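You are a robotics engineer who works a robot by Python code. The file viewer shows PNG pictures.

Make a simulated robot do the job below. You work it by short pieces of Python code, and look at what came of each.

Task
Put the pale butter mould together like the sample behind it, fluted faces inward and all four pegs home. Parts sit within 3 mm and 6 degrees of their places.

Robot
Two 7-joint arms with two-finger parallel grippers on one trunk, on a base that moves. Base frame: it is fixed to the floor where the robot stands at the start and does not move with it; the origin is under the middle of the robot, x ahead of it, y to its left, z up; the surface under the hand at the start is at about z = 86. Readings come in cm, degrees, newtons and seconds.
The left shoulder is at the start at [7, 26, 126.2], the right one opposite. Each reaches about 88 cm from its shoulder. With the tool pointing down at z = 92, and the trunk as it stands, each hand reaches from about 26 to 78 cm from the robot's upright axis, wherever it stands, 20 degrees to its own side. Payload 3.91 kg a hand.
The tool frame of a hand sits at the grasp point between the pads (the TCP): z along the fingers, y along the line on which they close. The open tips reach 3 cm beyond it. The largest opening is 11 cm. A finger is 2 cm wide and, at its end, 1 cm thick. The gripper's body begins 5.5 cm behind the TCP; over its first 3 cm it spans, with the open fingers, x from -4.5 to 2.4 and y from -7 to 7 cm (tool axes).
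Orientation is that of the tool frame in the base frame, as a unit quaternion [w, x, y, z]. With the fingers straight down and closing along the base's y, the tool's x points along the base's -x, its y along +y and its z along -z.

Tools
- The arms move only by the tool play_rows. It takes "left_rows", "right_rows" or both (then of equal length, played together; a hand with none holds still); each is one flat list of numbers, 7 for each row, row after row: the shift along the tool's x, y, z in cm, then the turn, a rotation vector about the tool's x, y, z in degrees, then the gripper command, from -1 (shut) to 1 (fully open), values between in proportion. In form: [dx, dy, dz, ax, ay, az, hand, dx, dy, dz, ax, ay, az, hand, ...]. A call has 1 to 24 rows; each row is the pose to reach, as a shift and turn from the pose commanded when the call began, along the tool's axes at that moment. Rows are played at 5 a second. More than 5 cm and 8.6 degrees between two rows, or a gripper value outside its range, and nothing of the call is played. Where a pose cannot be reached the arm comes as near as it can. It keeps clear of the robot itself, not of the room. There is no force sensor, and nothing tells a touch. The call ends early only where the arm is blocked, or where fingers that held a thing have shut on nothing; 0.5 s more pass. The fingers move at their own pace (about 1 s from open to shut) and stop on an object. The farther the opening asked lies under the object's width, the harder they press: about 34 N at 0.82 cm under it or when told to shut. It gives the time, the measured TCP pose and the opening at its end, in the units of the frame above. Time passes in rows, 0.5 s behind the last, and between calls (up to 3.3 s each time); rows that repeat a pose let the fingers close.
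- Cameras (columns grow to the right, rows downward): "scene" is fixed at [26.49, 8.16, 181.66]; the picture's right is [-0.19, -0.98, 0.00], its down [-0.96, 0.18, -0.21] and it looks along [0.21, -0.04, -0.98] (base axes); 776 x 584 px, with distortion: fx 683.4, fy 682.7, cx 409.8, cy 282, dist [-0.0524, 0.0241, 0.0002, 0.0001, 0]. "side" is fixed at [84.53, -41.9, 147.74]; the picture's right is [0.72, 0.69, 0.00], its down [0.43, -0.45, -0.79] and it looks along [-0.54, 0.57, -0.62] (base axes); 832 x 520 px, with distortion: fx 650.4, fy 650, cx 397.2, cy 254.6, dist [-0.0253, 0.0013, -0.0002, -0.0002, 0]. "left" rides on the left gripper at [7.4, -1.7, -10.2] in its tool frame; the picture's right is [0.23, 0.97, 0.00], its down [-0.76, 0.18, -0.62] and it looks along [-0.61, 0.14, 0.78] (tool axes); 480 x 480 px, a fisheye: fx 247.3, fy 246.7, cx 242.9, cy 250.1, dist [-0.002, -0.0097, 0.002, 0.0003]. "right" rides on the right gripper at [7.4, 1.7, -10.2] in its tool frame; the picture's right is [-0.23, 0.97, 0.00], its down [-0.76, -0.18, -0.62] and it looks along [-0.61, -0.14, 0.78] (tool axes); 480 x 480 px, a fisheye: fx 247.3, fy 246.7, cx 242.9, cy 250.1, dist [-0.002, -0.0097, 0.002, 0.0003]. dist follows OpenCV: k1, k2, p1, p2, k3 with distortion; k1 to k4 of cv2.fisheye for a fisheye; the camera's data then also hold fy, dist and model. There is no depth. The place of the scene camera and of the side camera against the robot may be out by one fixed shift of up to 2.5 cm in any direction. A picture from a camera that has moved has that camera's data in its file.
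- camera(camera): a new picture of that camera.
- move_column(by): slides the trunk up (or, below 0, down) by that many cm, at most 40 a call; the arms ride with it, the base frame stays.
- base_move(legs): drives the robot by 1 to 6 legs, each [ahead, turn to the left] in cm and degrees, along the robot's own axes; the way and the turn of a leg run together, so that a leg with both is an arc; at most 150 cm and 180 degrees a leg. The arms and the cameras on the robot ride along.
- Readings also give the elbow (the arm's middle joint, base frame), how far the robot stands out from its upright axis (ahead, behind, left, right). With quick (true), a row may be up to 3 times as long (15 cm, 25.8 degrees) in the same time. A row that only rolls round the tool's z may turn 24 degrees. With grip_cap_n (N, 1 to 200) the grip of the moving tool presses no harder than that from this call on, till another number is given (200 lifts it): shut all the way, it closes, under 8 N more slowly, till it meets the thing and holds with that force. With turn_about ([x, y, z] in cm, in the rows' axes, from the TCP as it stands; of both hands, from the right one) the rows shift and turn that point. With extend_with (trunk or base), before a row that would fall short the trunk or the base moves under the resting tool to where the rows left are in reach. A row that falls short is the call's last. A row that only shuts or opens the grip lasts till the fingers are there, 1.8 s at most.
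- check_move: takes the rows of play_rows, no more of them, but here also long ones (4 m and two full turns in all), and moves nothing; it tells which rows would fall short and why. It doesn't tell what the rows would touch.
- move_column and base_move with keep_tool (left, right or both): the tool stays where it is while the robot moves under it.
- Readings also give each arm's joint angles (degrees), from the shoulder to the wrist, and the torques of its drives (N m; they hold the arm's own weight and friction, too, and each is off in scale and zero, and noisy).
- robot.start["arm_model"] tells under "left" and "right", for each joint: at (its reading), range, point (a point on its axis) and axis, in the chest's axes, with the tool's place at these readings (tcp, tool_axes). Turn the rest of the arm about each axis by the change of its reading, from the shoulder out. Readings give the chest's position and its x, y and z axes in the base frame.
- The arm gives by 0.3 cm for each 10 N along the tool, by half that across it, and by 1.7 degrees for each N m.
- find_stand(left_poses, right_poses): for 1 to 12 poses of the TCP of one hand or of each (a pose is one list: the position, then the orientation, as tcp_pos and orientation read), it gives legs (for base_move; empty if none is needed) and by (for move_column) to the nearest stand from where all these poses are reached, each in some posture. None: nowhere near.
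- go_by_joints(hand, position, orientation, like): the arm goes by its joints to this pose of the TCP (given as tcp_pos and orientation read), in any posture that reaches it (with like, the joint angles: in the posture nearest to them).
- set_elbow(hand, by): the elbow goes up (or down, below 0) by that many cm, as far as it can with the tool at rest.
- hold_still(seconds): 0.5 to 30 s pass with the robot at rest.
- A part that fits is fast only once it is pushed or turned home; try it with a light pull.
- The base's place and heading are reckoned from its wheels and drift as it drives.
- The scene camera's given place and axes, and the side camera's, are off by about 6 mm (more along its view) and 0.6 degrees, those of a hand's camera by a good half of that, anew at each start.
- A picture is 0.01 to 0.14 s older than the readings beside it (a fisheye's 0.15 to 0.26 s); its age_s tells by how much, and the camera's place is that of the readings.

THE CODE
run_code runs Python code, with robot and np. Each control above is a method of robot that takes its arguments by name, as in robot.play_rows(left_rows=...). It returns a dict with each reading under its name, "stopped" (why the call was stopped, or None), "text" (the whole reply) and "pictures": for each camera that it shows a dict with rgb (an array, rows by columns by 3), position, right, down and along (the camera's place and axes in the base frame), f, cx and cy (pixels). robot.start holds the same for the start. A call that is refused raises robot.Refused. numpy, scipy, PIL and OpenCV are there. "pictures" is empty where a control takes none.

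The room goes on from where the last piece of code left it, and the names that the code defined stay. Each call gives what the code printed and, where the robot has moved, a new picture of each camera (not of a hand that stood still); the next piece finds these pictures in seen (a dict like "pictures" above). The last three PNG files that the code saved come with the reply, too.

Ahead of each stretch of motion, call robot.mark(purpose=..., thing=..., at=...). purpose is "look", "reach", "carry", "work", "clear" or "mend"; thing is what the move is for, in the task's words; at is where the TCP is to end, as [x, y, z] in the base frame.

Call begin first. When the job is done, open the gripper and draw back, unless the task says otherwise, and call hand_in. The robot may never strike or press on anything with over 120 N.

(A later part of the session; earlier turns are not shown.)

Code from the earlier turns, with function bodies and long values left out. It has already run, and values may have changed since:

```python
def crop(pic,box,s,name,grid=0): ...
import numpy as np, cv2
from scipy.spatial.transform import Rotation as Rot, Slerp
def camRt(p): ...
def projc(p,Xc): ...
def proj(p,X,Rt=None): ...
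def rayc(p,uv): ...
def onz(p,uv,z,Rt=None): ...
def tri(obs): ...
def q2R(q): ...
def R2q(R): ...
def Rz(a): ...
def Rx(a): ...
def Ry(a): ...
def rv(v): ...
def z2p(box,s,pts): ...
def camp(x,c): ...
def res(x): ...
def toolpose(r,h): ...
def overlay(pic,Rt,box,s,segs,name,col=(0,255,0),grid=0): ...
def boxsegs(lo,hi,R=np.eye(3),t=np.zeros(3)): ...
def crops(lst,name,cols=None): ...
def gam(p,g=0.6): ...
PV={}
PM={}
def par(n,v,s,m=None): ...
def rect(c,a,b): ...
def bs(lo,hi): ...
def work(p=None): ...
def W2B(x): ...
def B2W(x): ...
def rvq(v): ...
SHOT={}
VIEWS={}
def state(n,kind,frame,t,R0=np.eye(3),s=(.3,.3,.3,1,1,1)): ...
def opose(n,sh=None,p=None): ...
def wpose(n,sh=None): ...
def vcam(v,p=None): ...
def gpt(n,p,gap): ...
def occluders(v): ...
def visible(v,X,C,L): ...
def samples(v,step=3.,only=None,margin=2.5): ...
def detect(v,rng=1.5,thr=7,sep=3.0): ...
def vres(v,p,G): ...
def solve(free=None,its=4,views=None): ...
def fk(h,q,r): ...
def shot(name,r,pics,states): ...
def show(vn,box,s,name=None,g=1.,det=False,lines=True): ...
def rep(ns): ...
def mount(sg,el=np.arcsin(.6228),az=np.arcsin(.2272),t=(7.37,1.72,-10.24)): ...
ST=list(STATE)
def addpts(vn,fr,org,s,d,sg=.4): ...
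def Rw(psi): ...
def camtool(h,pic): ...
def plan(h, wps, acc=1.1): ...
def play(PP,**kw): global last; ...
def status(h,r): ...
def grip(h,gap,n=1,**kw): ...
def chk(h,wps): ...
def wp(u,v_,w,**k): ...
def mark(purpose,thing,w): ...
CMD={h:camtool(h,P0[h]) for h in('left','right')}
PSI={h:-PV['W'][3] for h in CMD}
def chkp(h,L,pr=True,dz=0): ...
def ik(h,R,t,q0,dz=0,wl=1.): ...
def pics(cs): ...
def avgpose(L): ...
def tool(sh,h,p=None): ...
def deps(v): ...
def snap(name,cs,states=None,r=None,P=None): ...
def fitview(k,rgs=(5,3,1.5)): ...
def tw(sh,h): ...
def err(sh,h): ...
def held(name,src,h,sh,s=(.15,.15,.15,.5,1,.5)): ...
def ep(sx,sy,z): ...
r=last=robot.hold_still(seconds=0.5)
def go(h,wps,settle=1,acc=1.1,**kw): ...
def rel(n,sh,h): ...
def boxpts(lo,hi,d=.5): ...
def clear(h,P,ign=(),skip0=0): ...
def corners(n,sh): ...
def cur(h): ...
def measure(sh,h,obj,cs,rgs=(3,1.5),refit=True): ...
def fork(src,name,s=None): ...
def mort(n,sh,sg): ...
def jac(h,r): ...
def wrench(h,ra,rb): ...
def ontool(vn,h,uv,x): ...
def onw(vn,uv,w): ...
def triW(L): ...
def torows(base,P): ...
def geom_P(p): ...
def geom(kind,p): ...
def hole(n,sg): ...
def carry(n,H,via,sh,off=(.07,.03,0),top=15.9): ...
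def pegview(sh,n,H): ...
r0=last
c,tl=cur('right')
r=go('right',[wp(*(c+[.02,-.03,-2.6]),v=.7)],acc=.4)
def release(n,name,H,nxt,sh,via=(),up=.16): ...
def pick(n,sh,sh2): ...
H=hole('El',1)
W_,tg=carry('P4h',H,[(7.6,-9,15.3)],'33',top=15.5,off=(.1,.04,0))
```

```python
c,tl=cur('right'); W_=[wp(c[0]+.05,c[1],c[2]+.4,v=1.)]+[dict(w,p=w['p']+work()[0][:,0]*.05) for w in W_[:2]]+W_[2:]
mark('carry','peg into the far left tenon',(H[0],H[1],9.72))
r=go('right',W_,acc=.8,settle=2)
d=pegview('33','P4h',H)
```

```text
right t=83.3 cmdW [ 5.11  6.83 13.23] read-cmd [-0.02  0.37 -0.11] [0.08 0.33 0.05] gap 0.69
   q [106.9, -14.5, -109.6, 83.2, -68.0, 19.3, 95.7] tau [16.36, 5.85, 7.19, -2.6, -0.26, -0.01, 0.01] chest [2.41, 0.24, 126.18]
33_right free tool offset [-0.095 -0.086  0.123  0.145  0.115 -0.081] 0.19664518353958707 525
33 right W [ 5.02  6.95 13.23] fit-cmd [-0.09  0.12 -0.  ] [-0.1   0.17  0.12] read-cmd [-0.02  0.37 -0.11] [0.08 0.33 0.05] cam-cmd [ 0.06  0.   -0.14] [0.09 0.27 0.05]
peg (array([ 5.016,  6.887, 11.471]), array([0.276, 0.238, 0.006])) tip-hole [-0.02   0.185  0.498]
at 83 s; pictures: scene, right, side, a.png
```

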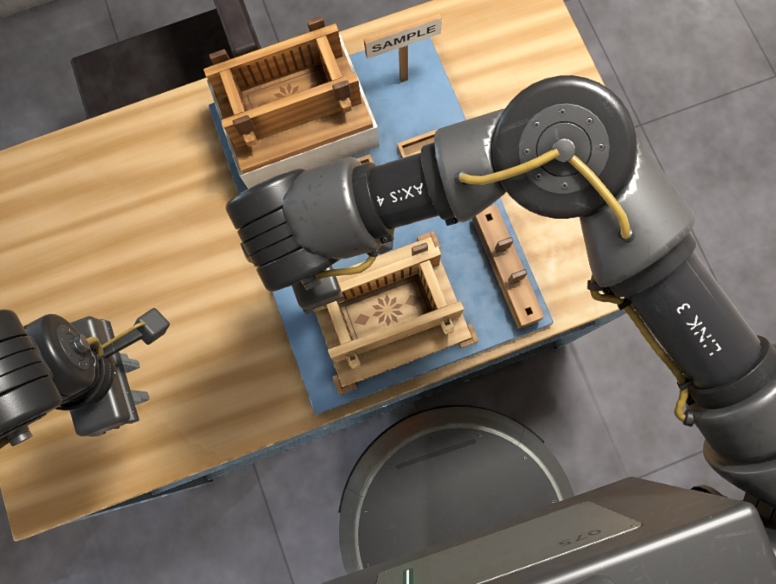

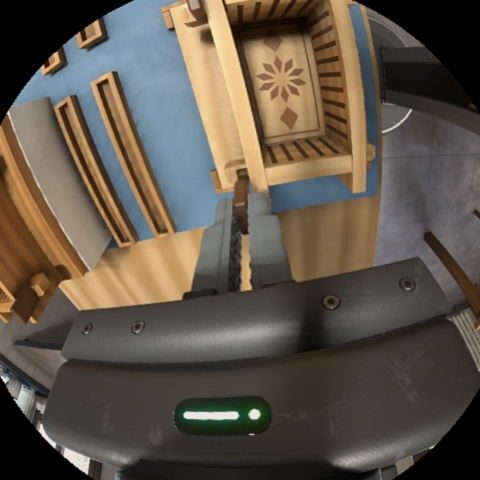

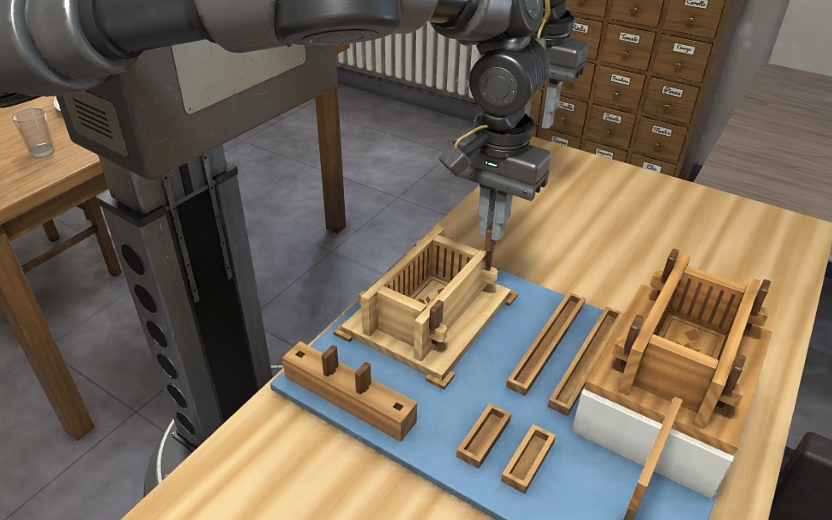

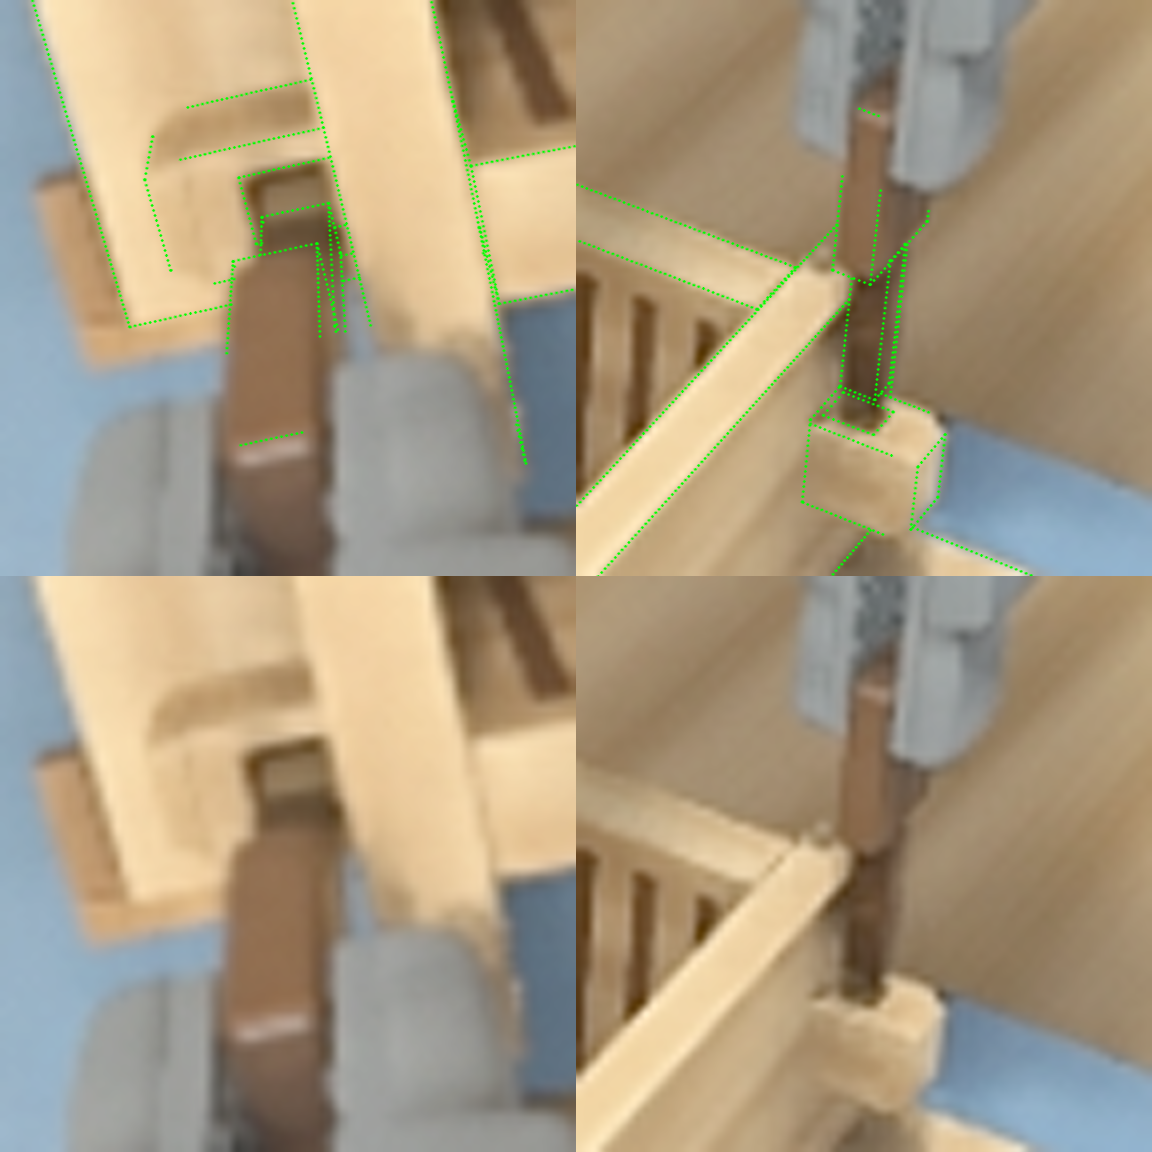

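```python
c,tl=cur('right'); r0=last
r=go('right',[wp(*(c+[.02,-.19,-.2]),v=.25),wp(*(c+[.02,-.19,-1.05]),v=.4)]); wrench('right',r0,r)
d=pegview('34','P4h',H)
```

```text
right t=84.4 cmdW [ 5.13  6.64 12.18] read-cmd [-0.02  0.14 -0.02] [0.08 0.33 0.05] gap 0.69
   q [106.5, -14.4, -111.3, 83.9, -66.1, 18.9, 96.3] tau [16.47, 5.79, 7.35, -2.68, -0.23, 0.01, -0.02] chest [2.52, 0.04, 126.23]
dtau [ 0.11 -0.06  0.16 -0.08  0.03  0.02 -0.03] F on tool [-0.04 -0.15 -0.43  0.02 -0.02 -0.03] res [ 0.04  0.03 -0.02  0.06  0.   -0.    0.  ]
34_right free tool offset [-0.035 -0.053  0.117  0.096  0.127 -0.111] 0.20316989667574673 550
34 right W [ 4.99  6.68 12.32] fit-cmd [-0.14  0.03  0.13] [-0.15  0.19  0.16] read-cmd [-0.02  0.14 -0.02] [0.08 0.33 0.05] cam-cmd [-0.18  0.03  0.05] [0.   0.2  0.07]
peg (array([ 4.979,  6.613, 10.556]), array([0.22 , 0.252, 0.047])) tip-hole [-0.058 -0.095 -0.417]
at 84 s; pictures: scene, right, side, a.png
```

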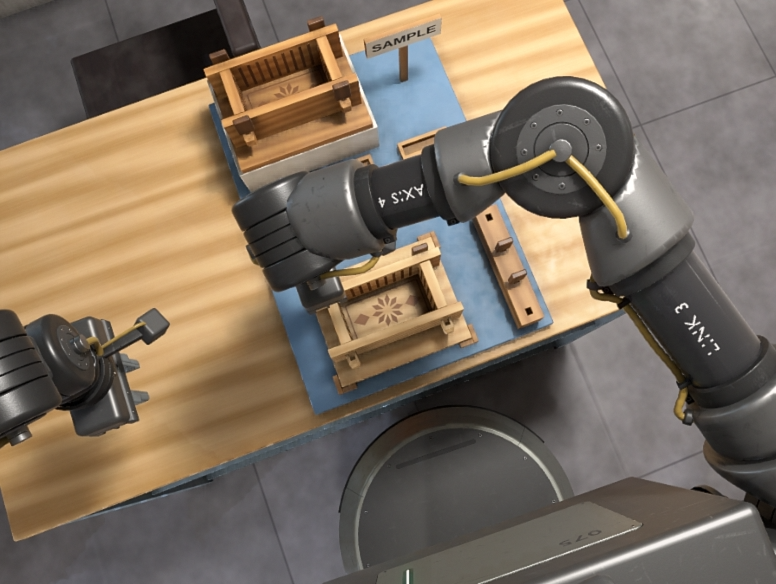

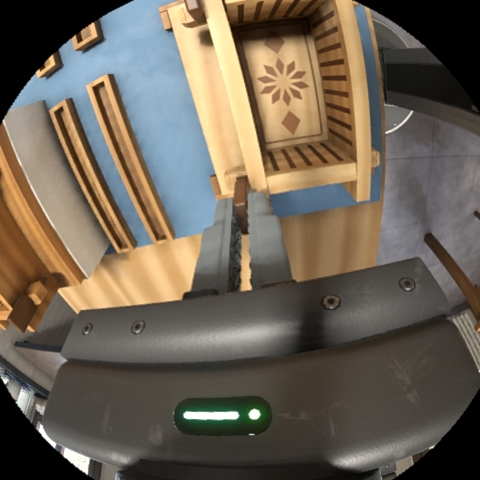

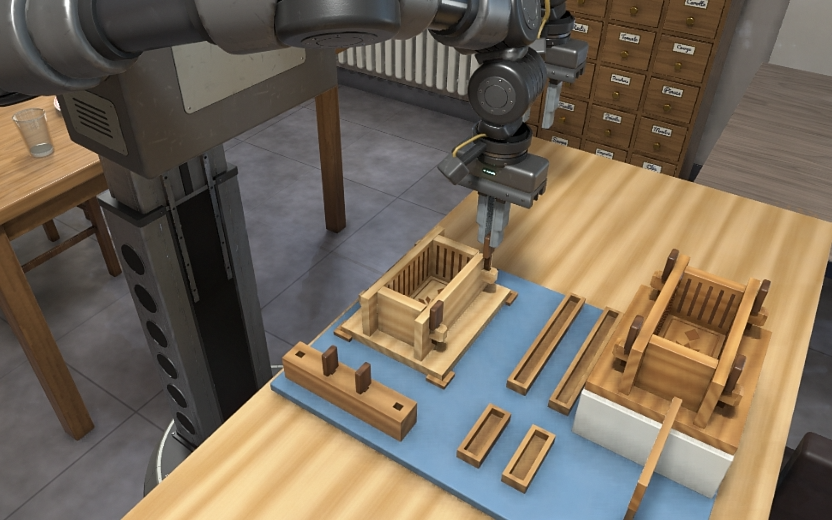

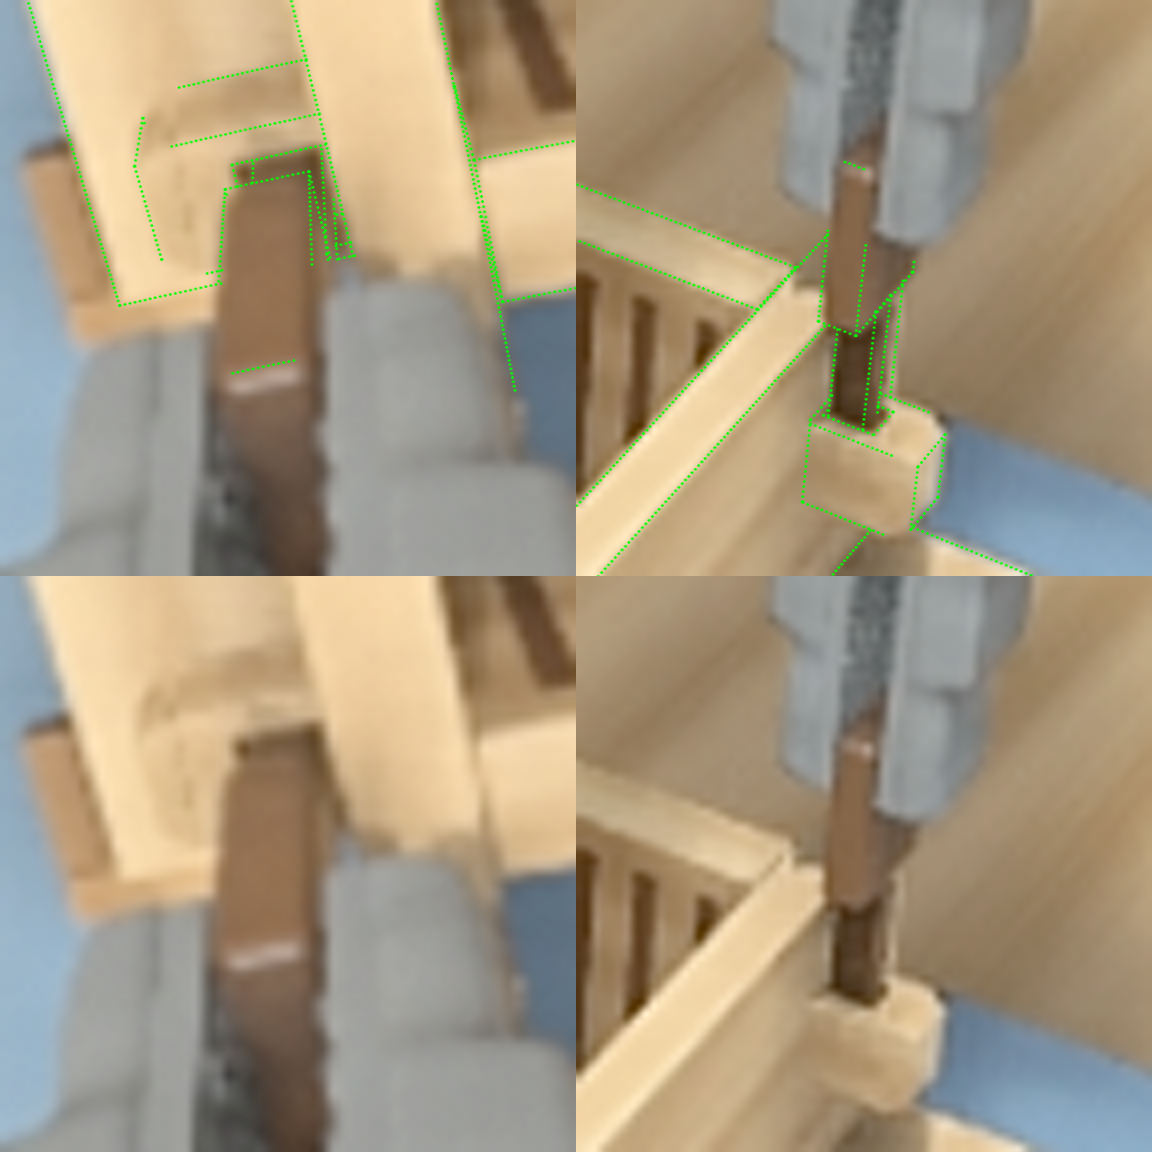

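```python
c,tl=cur('right')
mark('work','press the far left peg home',(H[0],H[1],9.72))
r=go('right',[wp(*(c+[.03,.06,-.5]),v=.7),wp(c[0]+.03,c[1]+.06,9.6,v=.7)],acc=.4); wrench('right',r0,r)
d=pegview('35','P4h',H)
```

```text
right t=85.9 cmdW [5.16 6.7  9.6 ] read-cmd [-0.01  0.16  0.12] [0.08 0.33 0.05] gap 0.69
   q [103.7, -15.0, -112.8, 82.9, -65.2, 16.6, 96.0] tau [15.96, 6.22, 6.91, -2.04, -0.16, -0.01, -0.01] chest [2.49, 0.05, 126.23]
dtau [-0.4   0.37 -0.28  0.56  0.1   0.   -0.02] F on tool [ 0.46  0.5   1.22 -0.19  0.06 -0.02] res [-0.15 -0.42  0.06 -0.34 -0.04  0.02 -0.  ]
35_right free tool offset [-0.069 -0.106  0.023  0.034 -0.059 -0.062] 0.19754876556772832 548
35 right W [4.98 6.68 9.75] fit-cmd [-0.18 -0.02  0.15] [0.02 0.25 0.15] read-cmd [-0.01  0.16  0.12] [0.08 0.33 0.05] cam-cmd [-0.18 -0.02  0.12] [-0.03  0.2   0.14]
peg (array([4.97 , 6.62 , 7.984]), array([0.392, 0.314, 0.034])) tip-hole [-0.075 -0.069 -2.988]
at 86 s; pictures: scene, right, side, a.png
```

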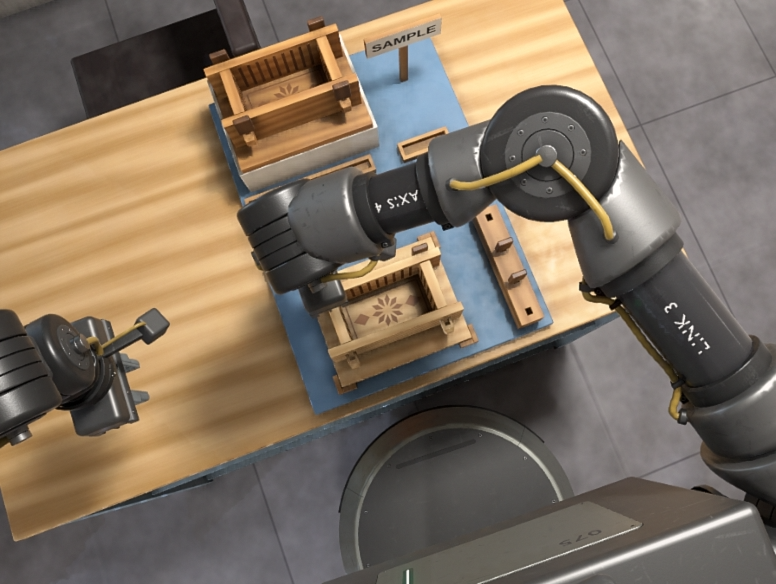

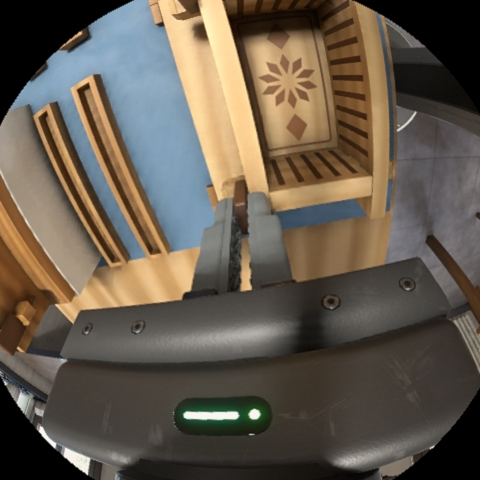

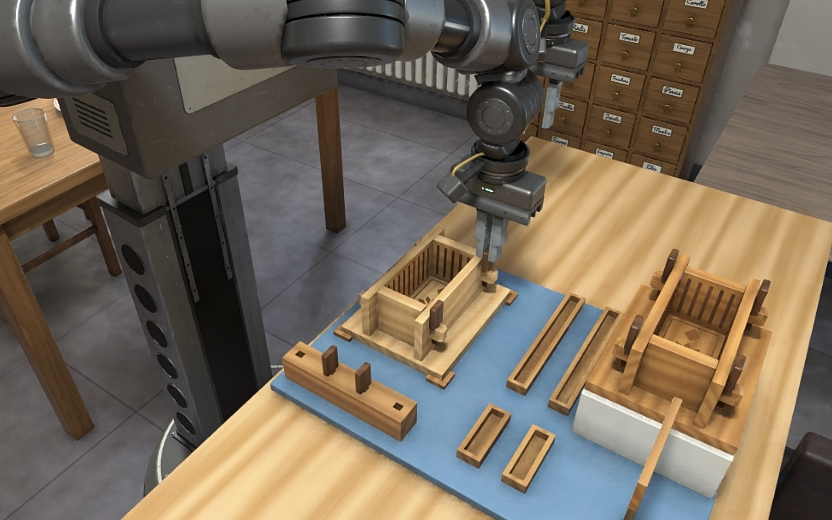

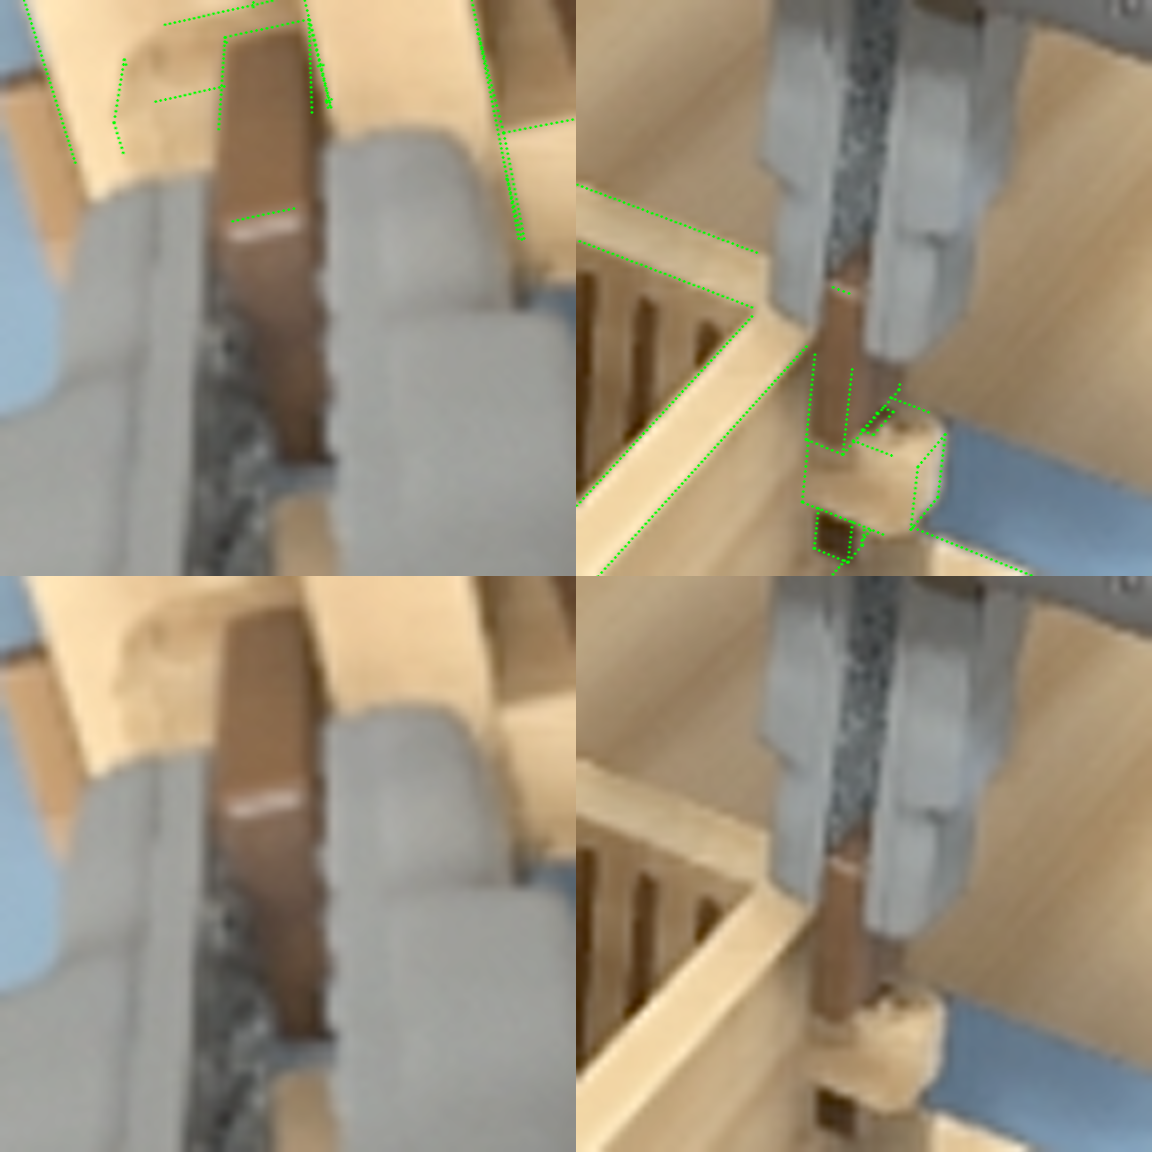

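```python
release('P4h','Qfl',H,'P3','36',up=.08)
show('36_scene',(290,220,490,400),6,'a.png');
```

```text
right t=86.9 cmdW [5.16 6.7  9.68] read-cmd [0.01 0.18 0.02] [0.08 0.33 0.05] gap 2.39
   q [103.7, -15.0, -112.9, 82.9, -65.2, 16.6, 96.0] tau [16.71, 5.54, 7.48, -1.95, -0.26, 0.07, -0.01] chest [2.5, 0.05, 126.23]
13 rows; clearances [(('fing', 'Qfl'), (0.85, 2.0)), (('fing', 'P3'), (0.97, 13.0)), (('fing', 'Qfr'), (1.25, 7.3)), (('fing', 'Sf_31'), (1.87, 2.0)), (('fing', 'El_31'), (1.9, 2.0))]
right t=89.9 cmdW [  2.2  -17.96   9.2 ] read-cmd [-0.02  0.11  0.03] [0.27 0.31 0.02] gap 2.39
   q [105.7, 21.6, -117.1, 118.1, -64.6, 3.4, 90.9] tau [16.74, 0.13, 7.28, -0.7, -0.25, 0.02, -0.04] chest [2.37, 0.23, 126.06]
36_right free tool offset [-0.086 -0.069  0.108  0.085  0.091 -0.073] 0.14486312511659247 262
El_36 (array([0.033, 6.71 , 6.538]), array([ 0.272, -0.202, 90.156]))
Er_36 (array([-0.103, -6.63 ,  6.582]), array([  0.134,  -0.039, -90.189]))
Sf_36 (array([3.897, 0.089, 6.58 ]), array([-0.074, -0.054,  0.067]))
Sn_36 (array([-3.924,  0.013,  6.591]), array([  0.052,  -0.013, 179.441]))
Qfr (array([ 4.938, -6.689,  8.015]), array([ 0.284,  0.626, -0.59 ]))
Qfl (array([5.003, 6.687, 7.884]), array([ 0.189,  1.552, -0.68 ]))
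36 right W [  2.12 -17.93   9.27] fit-cmd [-0.08  0.03  0.07] [0.12 0.13 0.1 ] read-cmd [-0.02  0.11  0.03] [0.27 0.31 0.02] cam-cmd [ 0.06  0.06 -0.11] [0.2  0.07 0.05]
P3 in tool [ 0.068 -0.014  3.647] [-0.117  0.032  0.066]
at 90 s; pictures: scene, right, side, b.png, a.png
```

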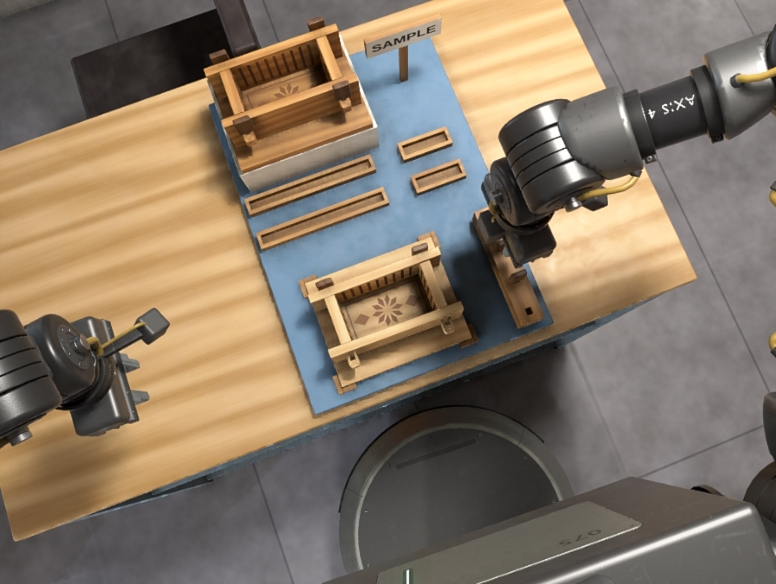

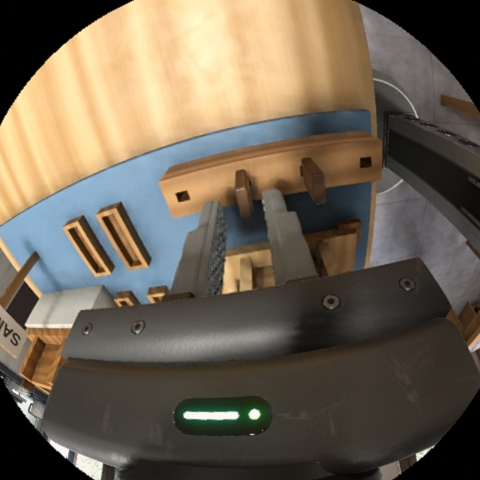

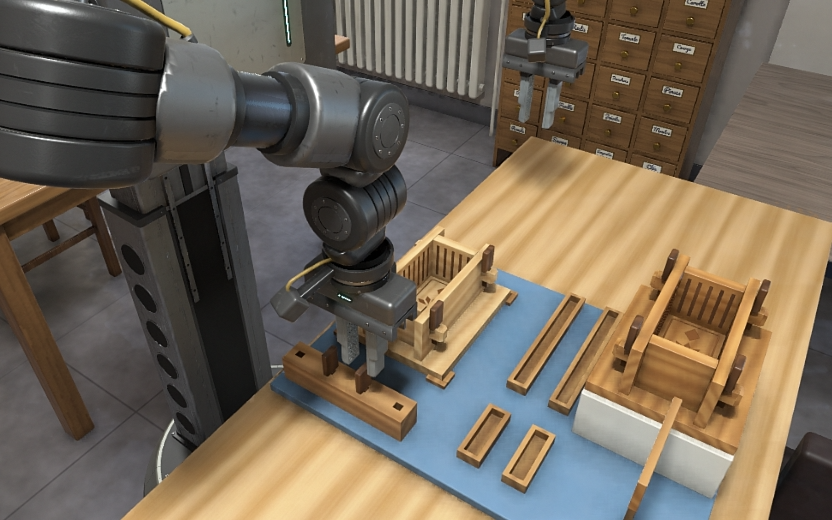

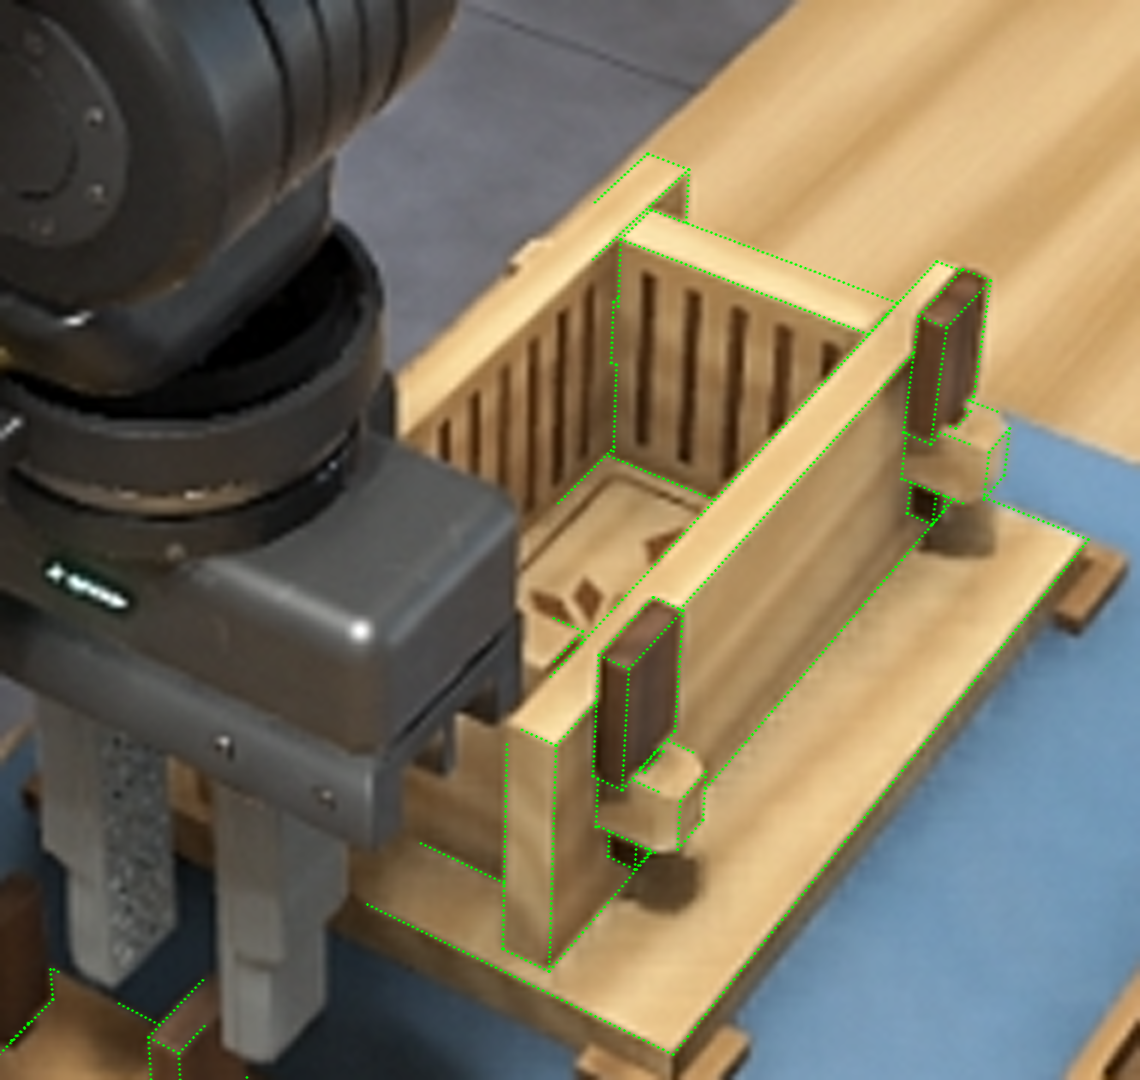

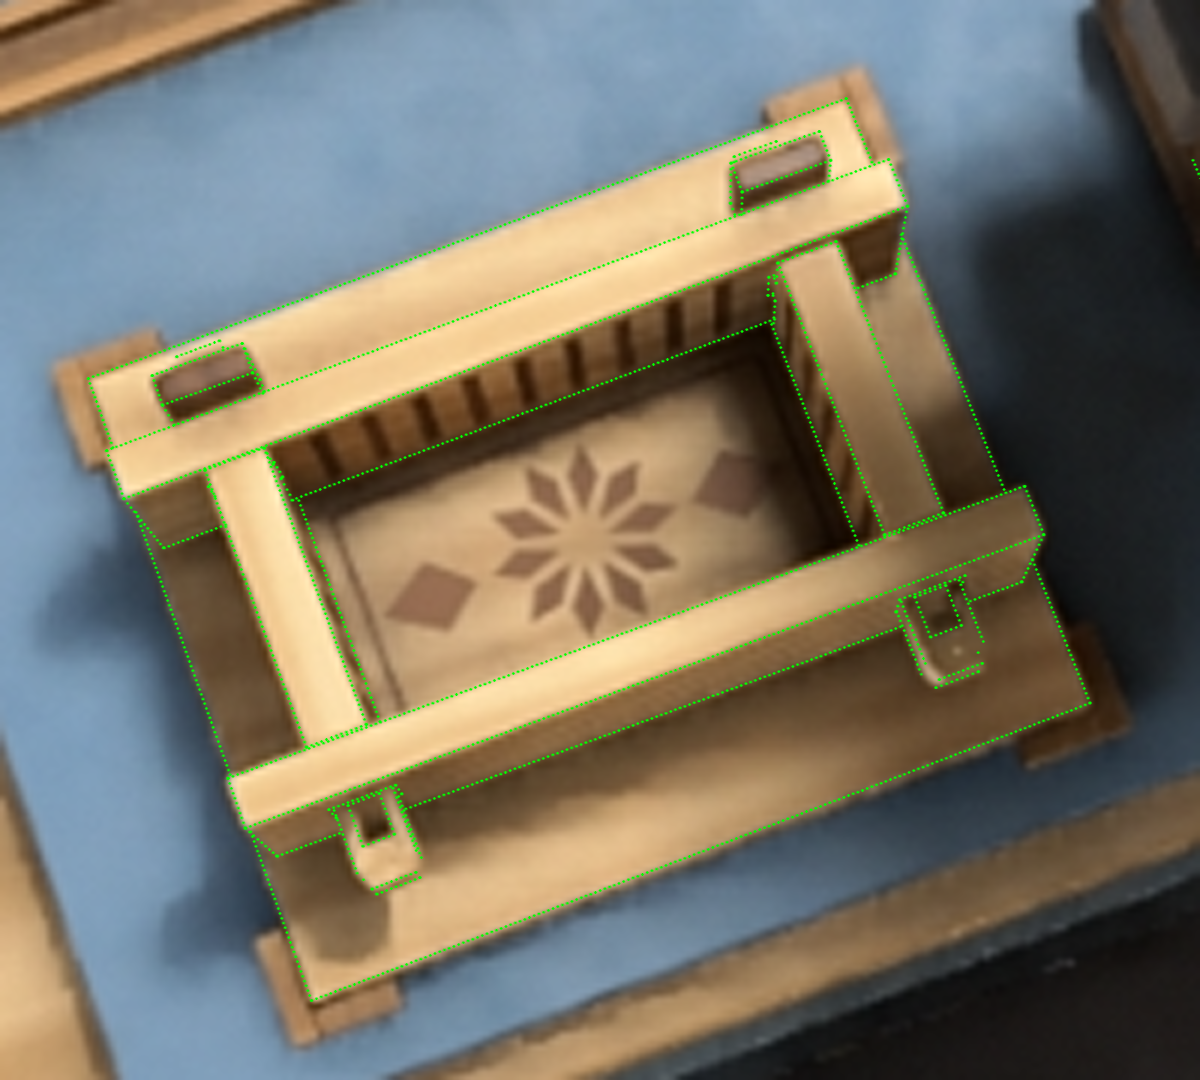

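```python
pick('P3','36','37')
H=hole('El',-1); print(H); W_,tg=carry('P3h',H,[(-.8,-13,16.1),(-5.6,-2,16.1)],'38',top=15.8,off=(.06,-.03,0)); print(tg)
b=clear('right',plan('right',W_,.8),skip0=15); assert min(v[0] for v in b.values())>.08
mark('carry','peg into the near left tenon',(H[0],H[1],9.72))
r=go('right',W_,acc=.8,settle=2)
d=pegview('38','P3h',H)
```

```text
[ 0.005 -0.066 -1.87 ] [-0.041 -0.132 -0.024]
right t=91.1 cmdW [  2.2  -18.03   7.33] read-cmd [-0.09  0.26  0.04] [ 0.02 -0.1   0.04] gap 2.39
   q [103.4, 21.2, -118.0, 117.5, -64.1, 0.6, 90.6] tau [16.99, 0.71, 7.57, -0.31, -0.35, -0.01, 0.01] chest [2.39, 0.22, 126.06]
right t=92.0 cmdW [  2.2  -18.03   7.33] read-cmd [-0.08  0.26  0.03] [ 0.02 -0.1   0.04] gap 0.69
   q [103.3, 21.2, -117.9, 117.4, -64.1, 0.6, 90.5] tau [16.71, 0.96, 7.46, -0.41, -0.28, 0.07, -0.04] chest [2.38, 0.23, 126.06]
37_right free tool offset [ 0.014 -0.03  -0.069  0.049  0.023 -0.049] 0.11911595894711119 185
37 right W [  2.1  -17.89   7.29] fit-cmd [-0.1   0.13 -0.04] [-0.09 -0.14  0.07] read-cmd [-0.08  0.26  0.03] [ 0.02 -0.1   0.04] cam-cmd [-0.14  0.06  0.03] [-0.01 -0.11  0.03]
P3 in tool [ 0.099 -0.018  1.674] [-0.522 -0.218  0.012]
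[-4.948  6.706  4.545]
18 rows; clearances [(('P3h', 'Sn_36'), (0.11, 18.0)), (('P3h', 'El_36'), (0.5, 18.0)), (('P3h', 'Er_36'), (1.46, 9.7))]
20 rows
every row is in reach
[-4.888  6.775 13.109]
18 rows; clearances [(('P3h', 'Sn_36'), (0.11, 18.0)), (('P3h', 'El_36'), (0.5, 18.0)), (('P3h', 'Er_36'), (1.46, 9.7))]
right t=96.1 cmdW [-4.89  6.78 13.11] read-cmd [-0.07  0.11  0.08] [ 0.02 -0.1   0.04] gap 0.69
   q [109.7, -14.8, -105.5, 105.2, -65.5, 12.9, 117.4] tau [14.77, 7.78, 7.69, -1.51, -0.26, 0.11, -0.03] chest [2.37, 0.25, 126.11]
38_right free tool offset [-0.057  0.046 -0.089  0.081  0.132  0.042] 0.205530838002403 590
38 right W [-5.02  6.89 13.16] fit-cmd [-0.13  0.11  0.05] [-0.14 -0.2  -0.01] read-cmd [-0.07  0.11  0.08] [ 0.02 -0.1   0.04] cam-cmd [-0.1 -0.   0.2] [ 0.1  -0.16  0.04]
peg (array([-5.012,  6.779, 11.487]), array([-0.046, -0.328, -0.116])) tip-hole [-0.027  0.068  0.553]
at 96 s; pictures: scene, right, side, a.png
```

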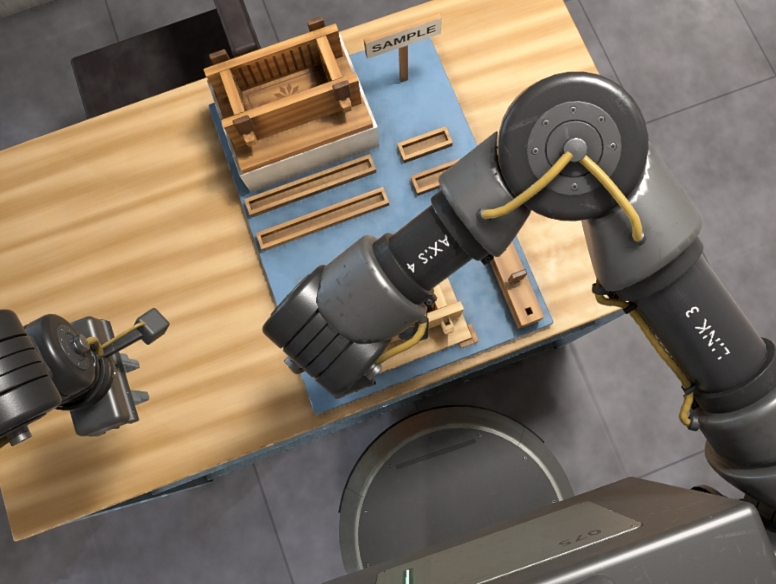

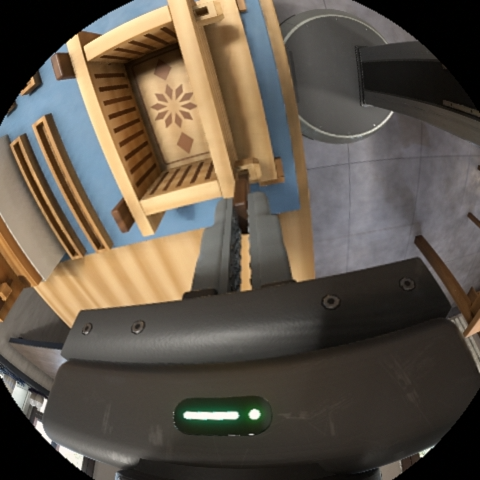

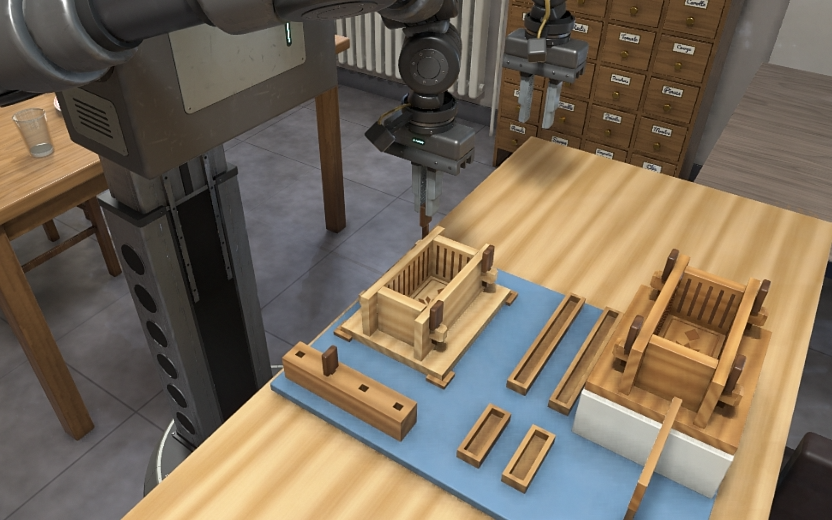

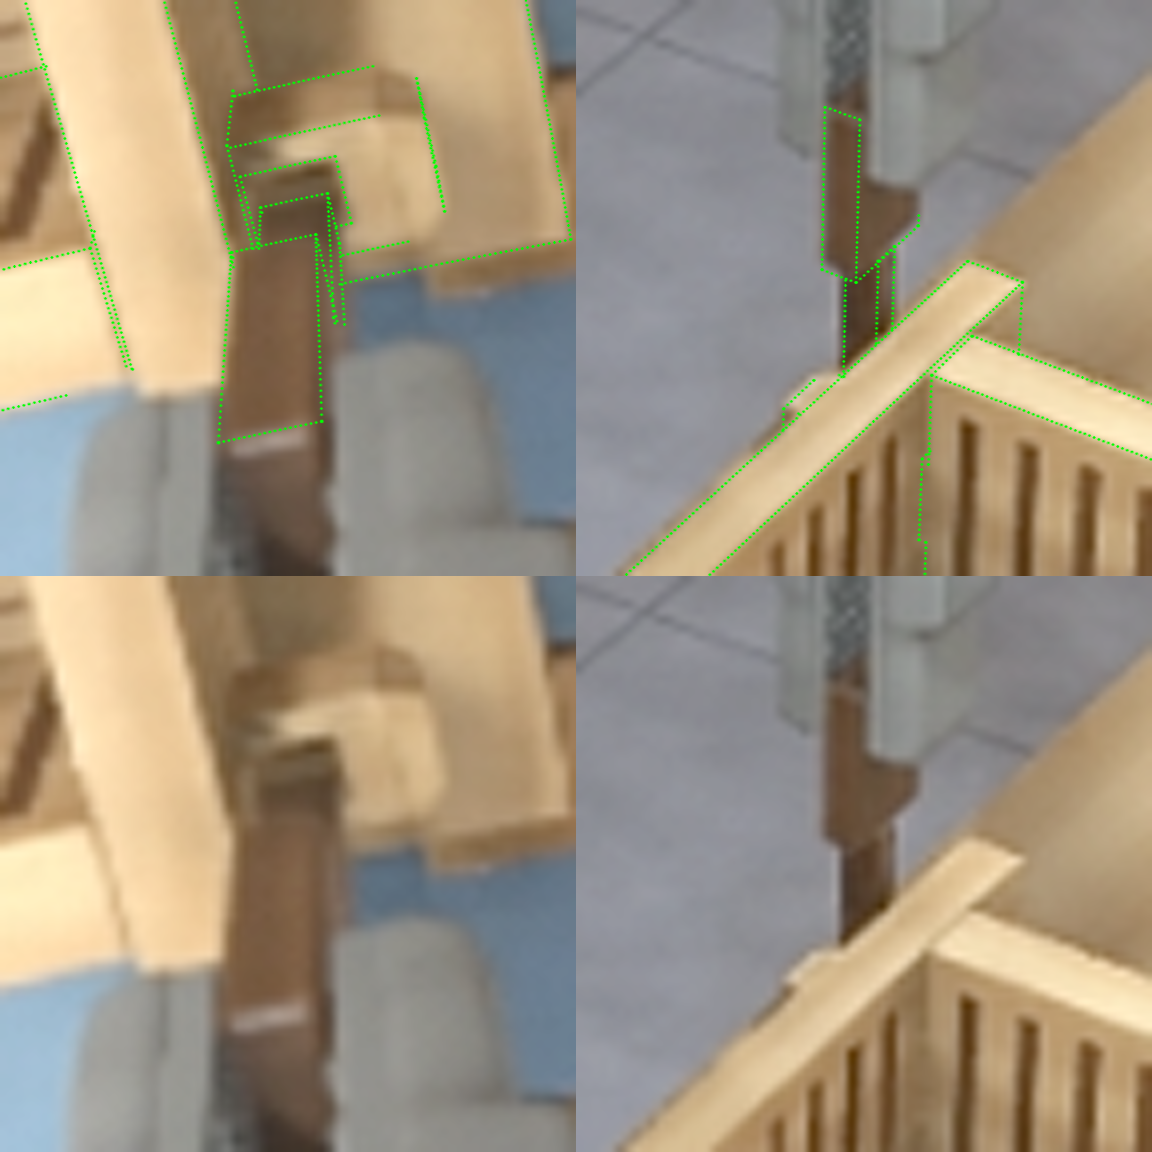

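```python
c,tl=cur('right'); r0=last
r=go('right',[wp(*(c+[.01,-.04,-.25]),v=.3),wp(*(c+[.01,-.04,-1.1]),v=.4)]); wrench('right',r0,r)
d=pegview('39','P3h',H)
dt=np.array(r['right_joint torques'])-r0['right_joint torques']
assert d[2]<-.35 and abs(d[:2]).max()<.13 and dt[0]>-1.2
c,tl=cur('right'); cor=np.clip(-d[:2]*.6,-.06,.06)
mark('work','press the near left peg home',(H[0],H[1],9.65))
r=go('right',[wp(*(c+[cor[0],cor[1],-.5]),v=.7),wp(c[0]+cor[0],c[1]+cor[1],c[2]-(3.0+d[2]),v=.7)],acc=.4); wrench('right',r0,r)
d=pegview('40','P3h',H)
```

```text
right t=97.2 cmdW [-4.88  6.74 12.01] read-cmd [-0.04  0.24  0.24] [ 0.02 -0.1   0.04] gap 0.69
   q [108.4, -15.1, -106.5, 104.9, -65.2, 11.7, 117.2] tau [14.48, 7.36, 7.82, -1.42, -0.24, 0.05, 0.06] chest [2.38, 0.25, 126.11]
dtau [-0.29 -0.42  0.13  0.09  0.02 -0.06  0.09] F on tool [ 0.6  -0.41  0.48  0.05  0.15  0.09] res [ 0.14  0.16 -0.12 -0.05  0.02  0.02 -0.  ]
39_right free tool offset [-0.025 -0.065 -0.033  0.174 -0.     0.002] 0.18952619005426727 568
39 right W [-5.    6.81 12.21] fit-cmd [-0.13  0.08  0.2 ] [-0.1  -0.23  0.02] read-cmd [-0.04  0.24  0.24] [ 0.02 -0.1   0.04] cam-cmd [-0.14  0.04  0.22] [-0.09 -0.03  0.02]
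peg (array([-4.993,  6.707, 10.533]), array([-0.006, -0.359, -0.087])) tip-hole [-0.005 -0.    -0.401]
right t=98.8 cmdW [-4.88  6.74  9.41] read-cmd [-0.17  0.27  0.25] [-0.14 -0.09  0.04] gap 0.69
   q [106.3, -16.1, -109.6, 104.0, -63.2, 9.4, 116.8] tau [12.99, 6.66, 6.05, -2.1, -0.29, -0.3, -0.02] chest [2.41, 0.18, 126.18]
dtau [-1.78 -1.12 -1.64 -0.59 -0.03 -0.41  0.01] F on tool [-1.87 -1.84  7.66  0.22  0.06  0.01] res [ 0.07  0.52 -0.02  0.22  0.03 -0.01  0.  ]
40_right free tool offset [-0.047 -0.095 -0.018  0.094 -0.327 -0.066] 0.25187033841871104 543
40 right W [-5.01  6.78  9.63] fit-cmd [-0.14  0.05  0.22] [ 0.16 -0.14  0.1 ] read-cmd [-0.17  0.27  0.25] [-0.14 -0.09  0.04] cam-cmd [ 0.02 -0.01  0.23] [-0.05 -0.03  0.05]
peg (array([-5.006,  6.684,  7.96 ]), array([ 0.257, -0.268, -0.005])) tip-hole [-0.028  0.007 -2.974]
at 99 s; pictures: scene, right, side, a.png
```

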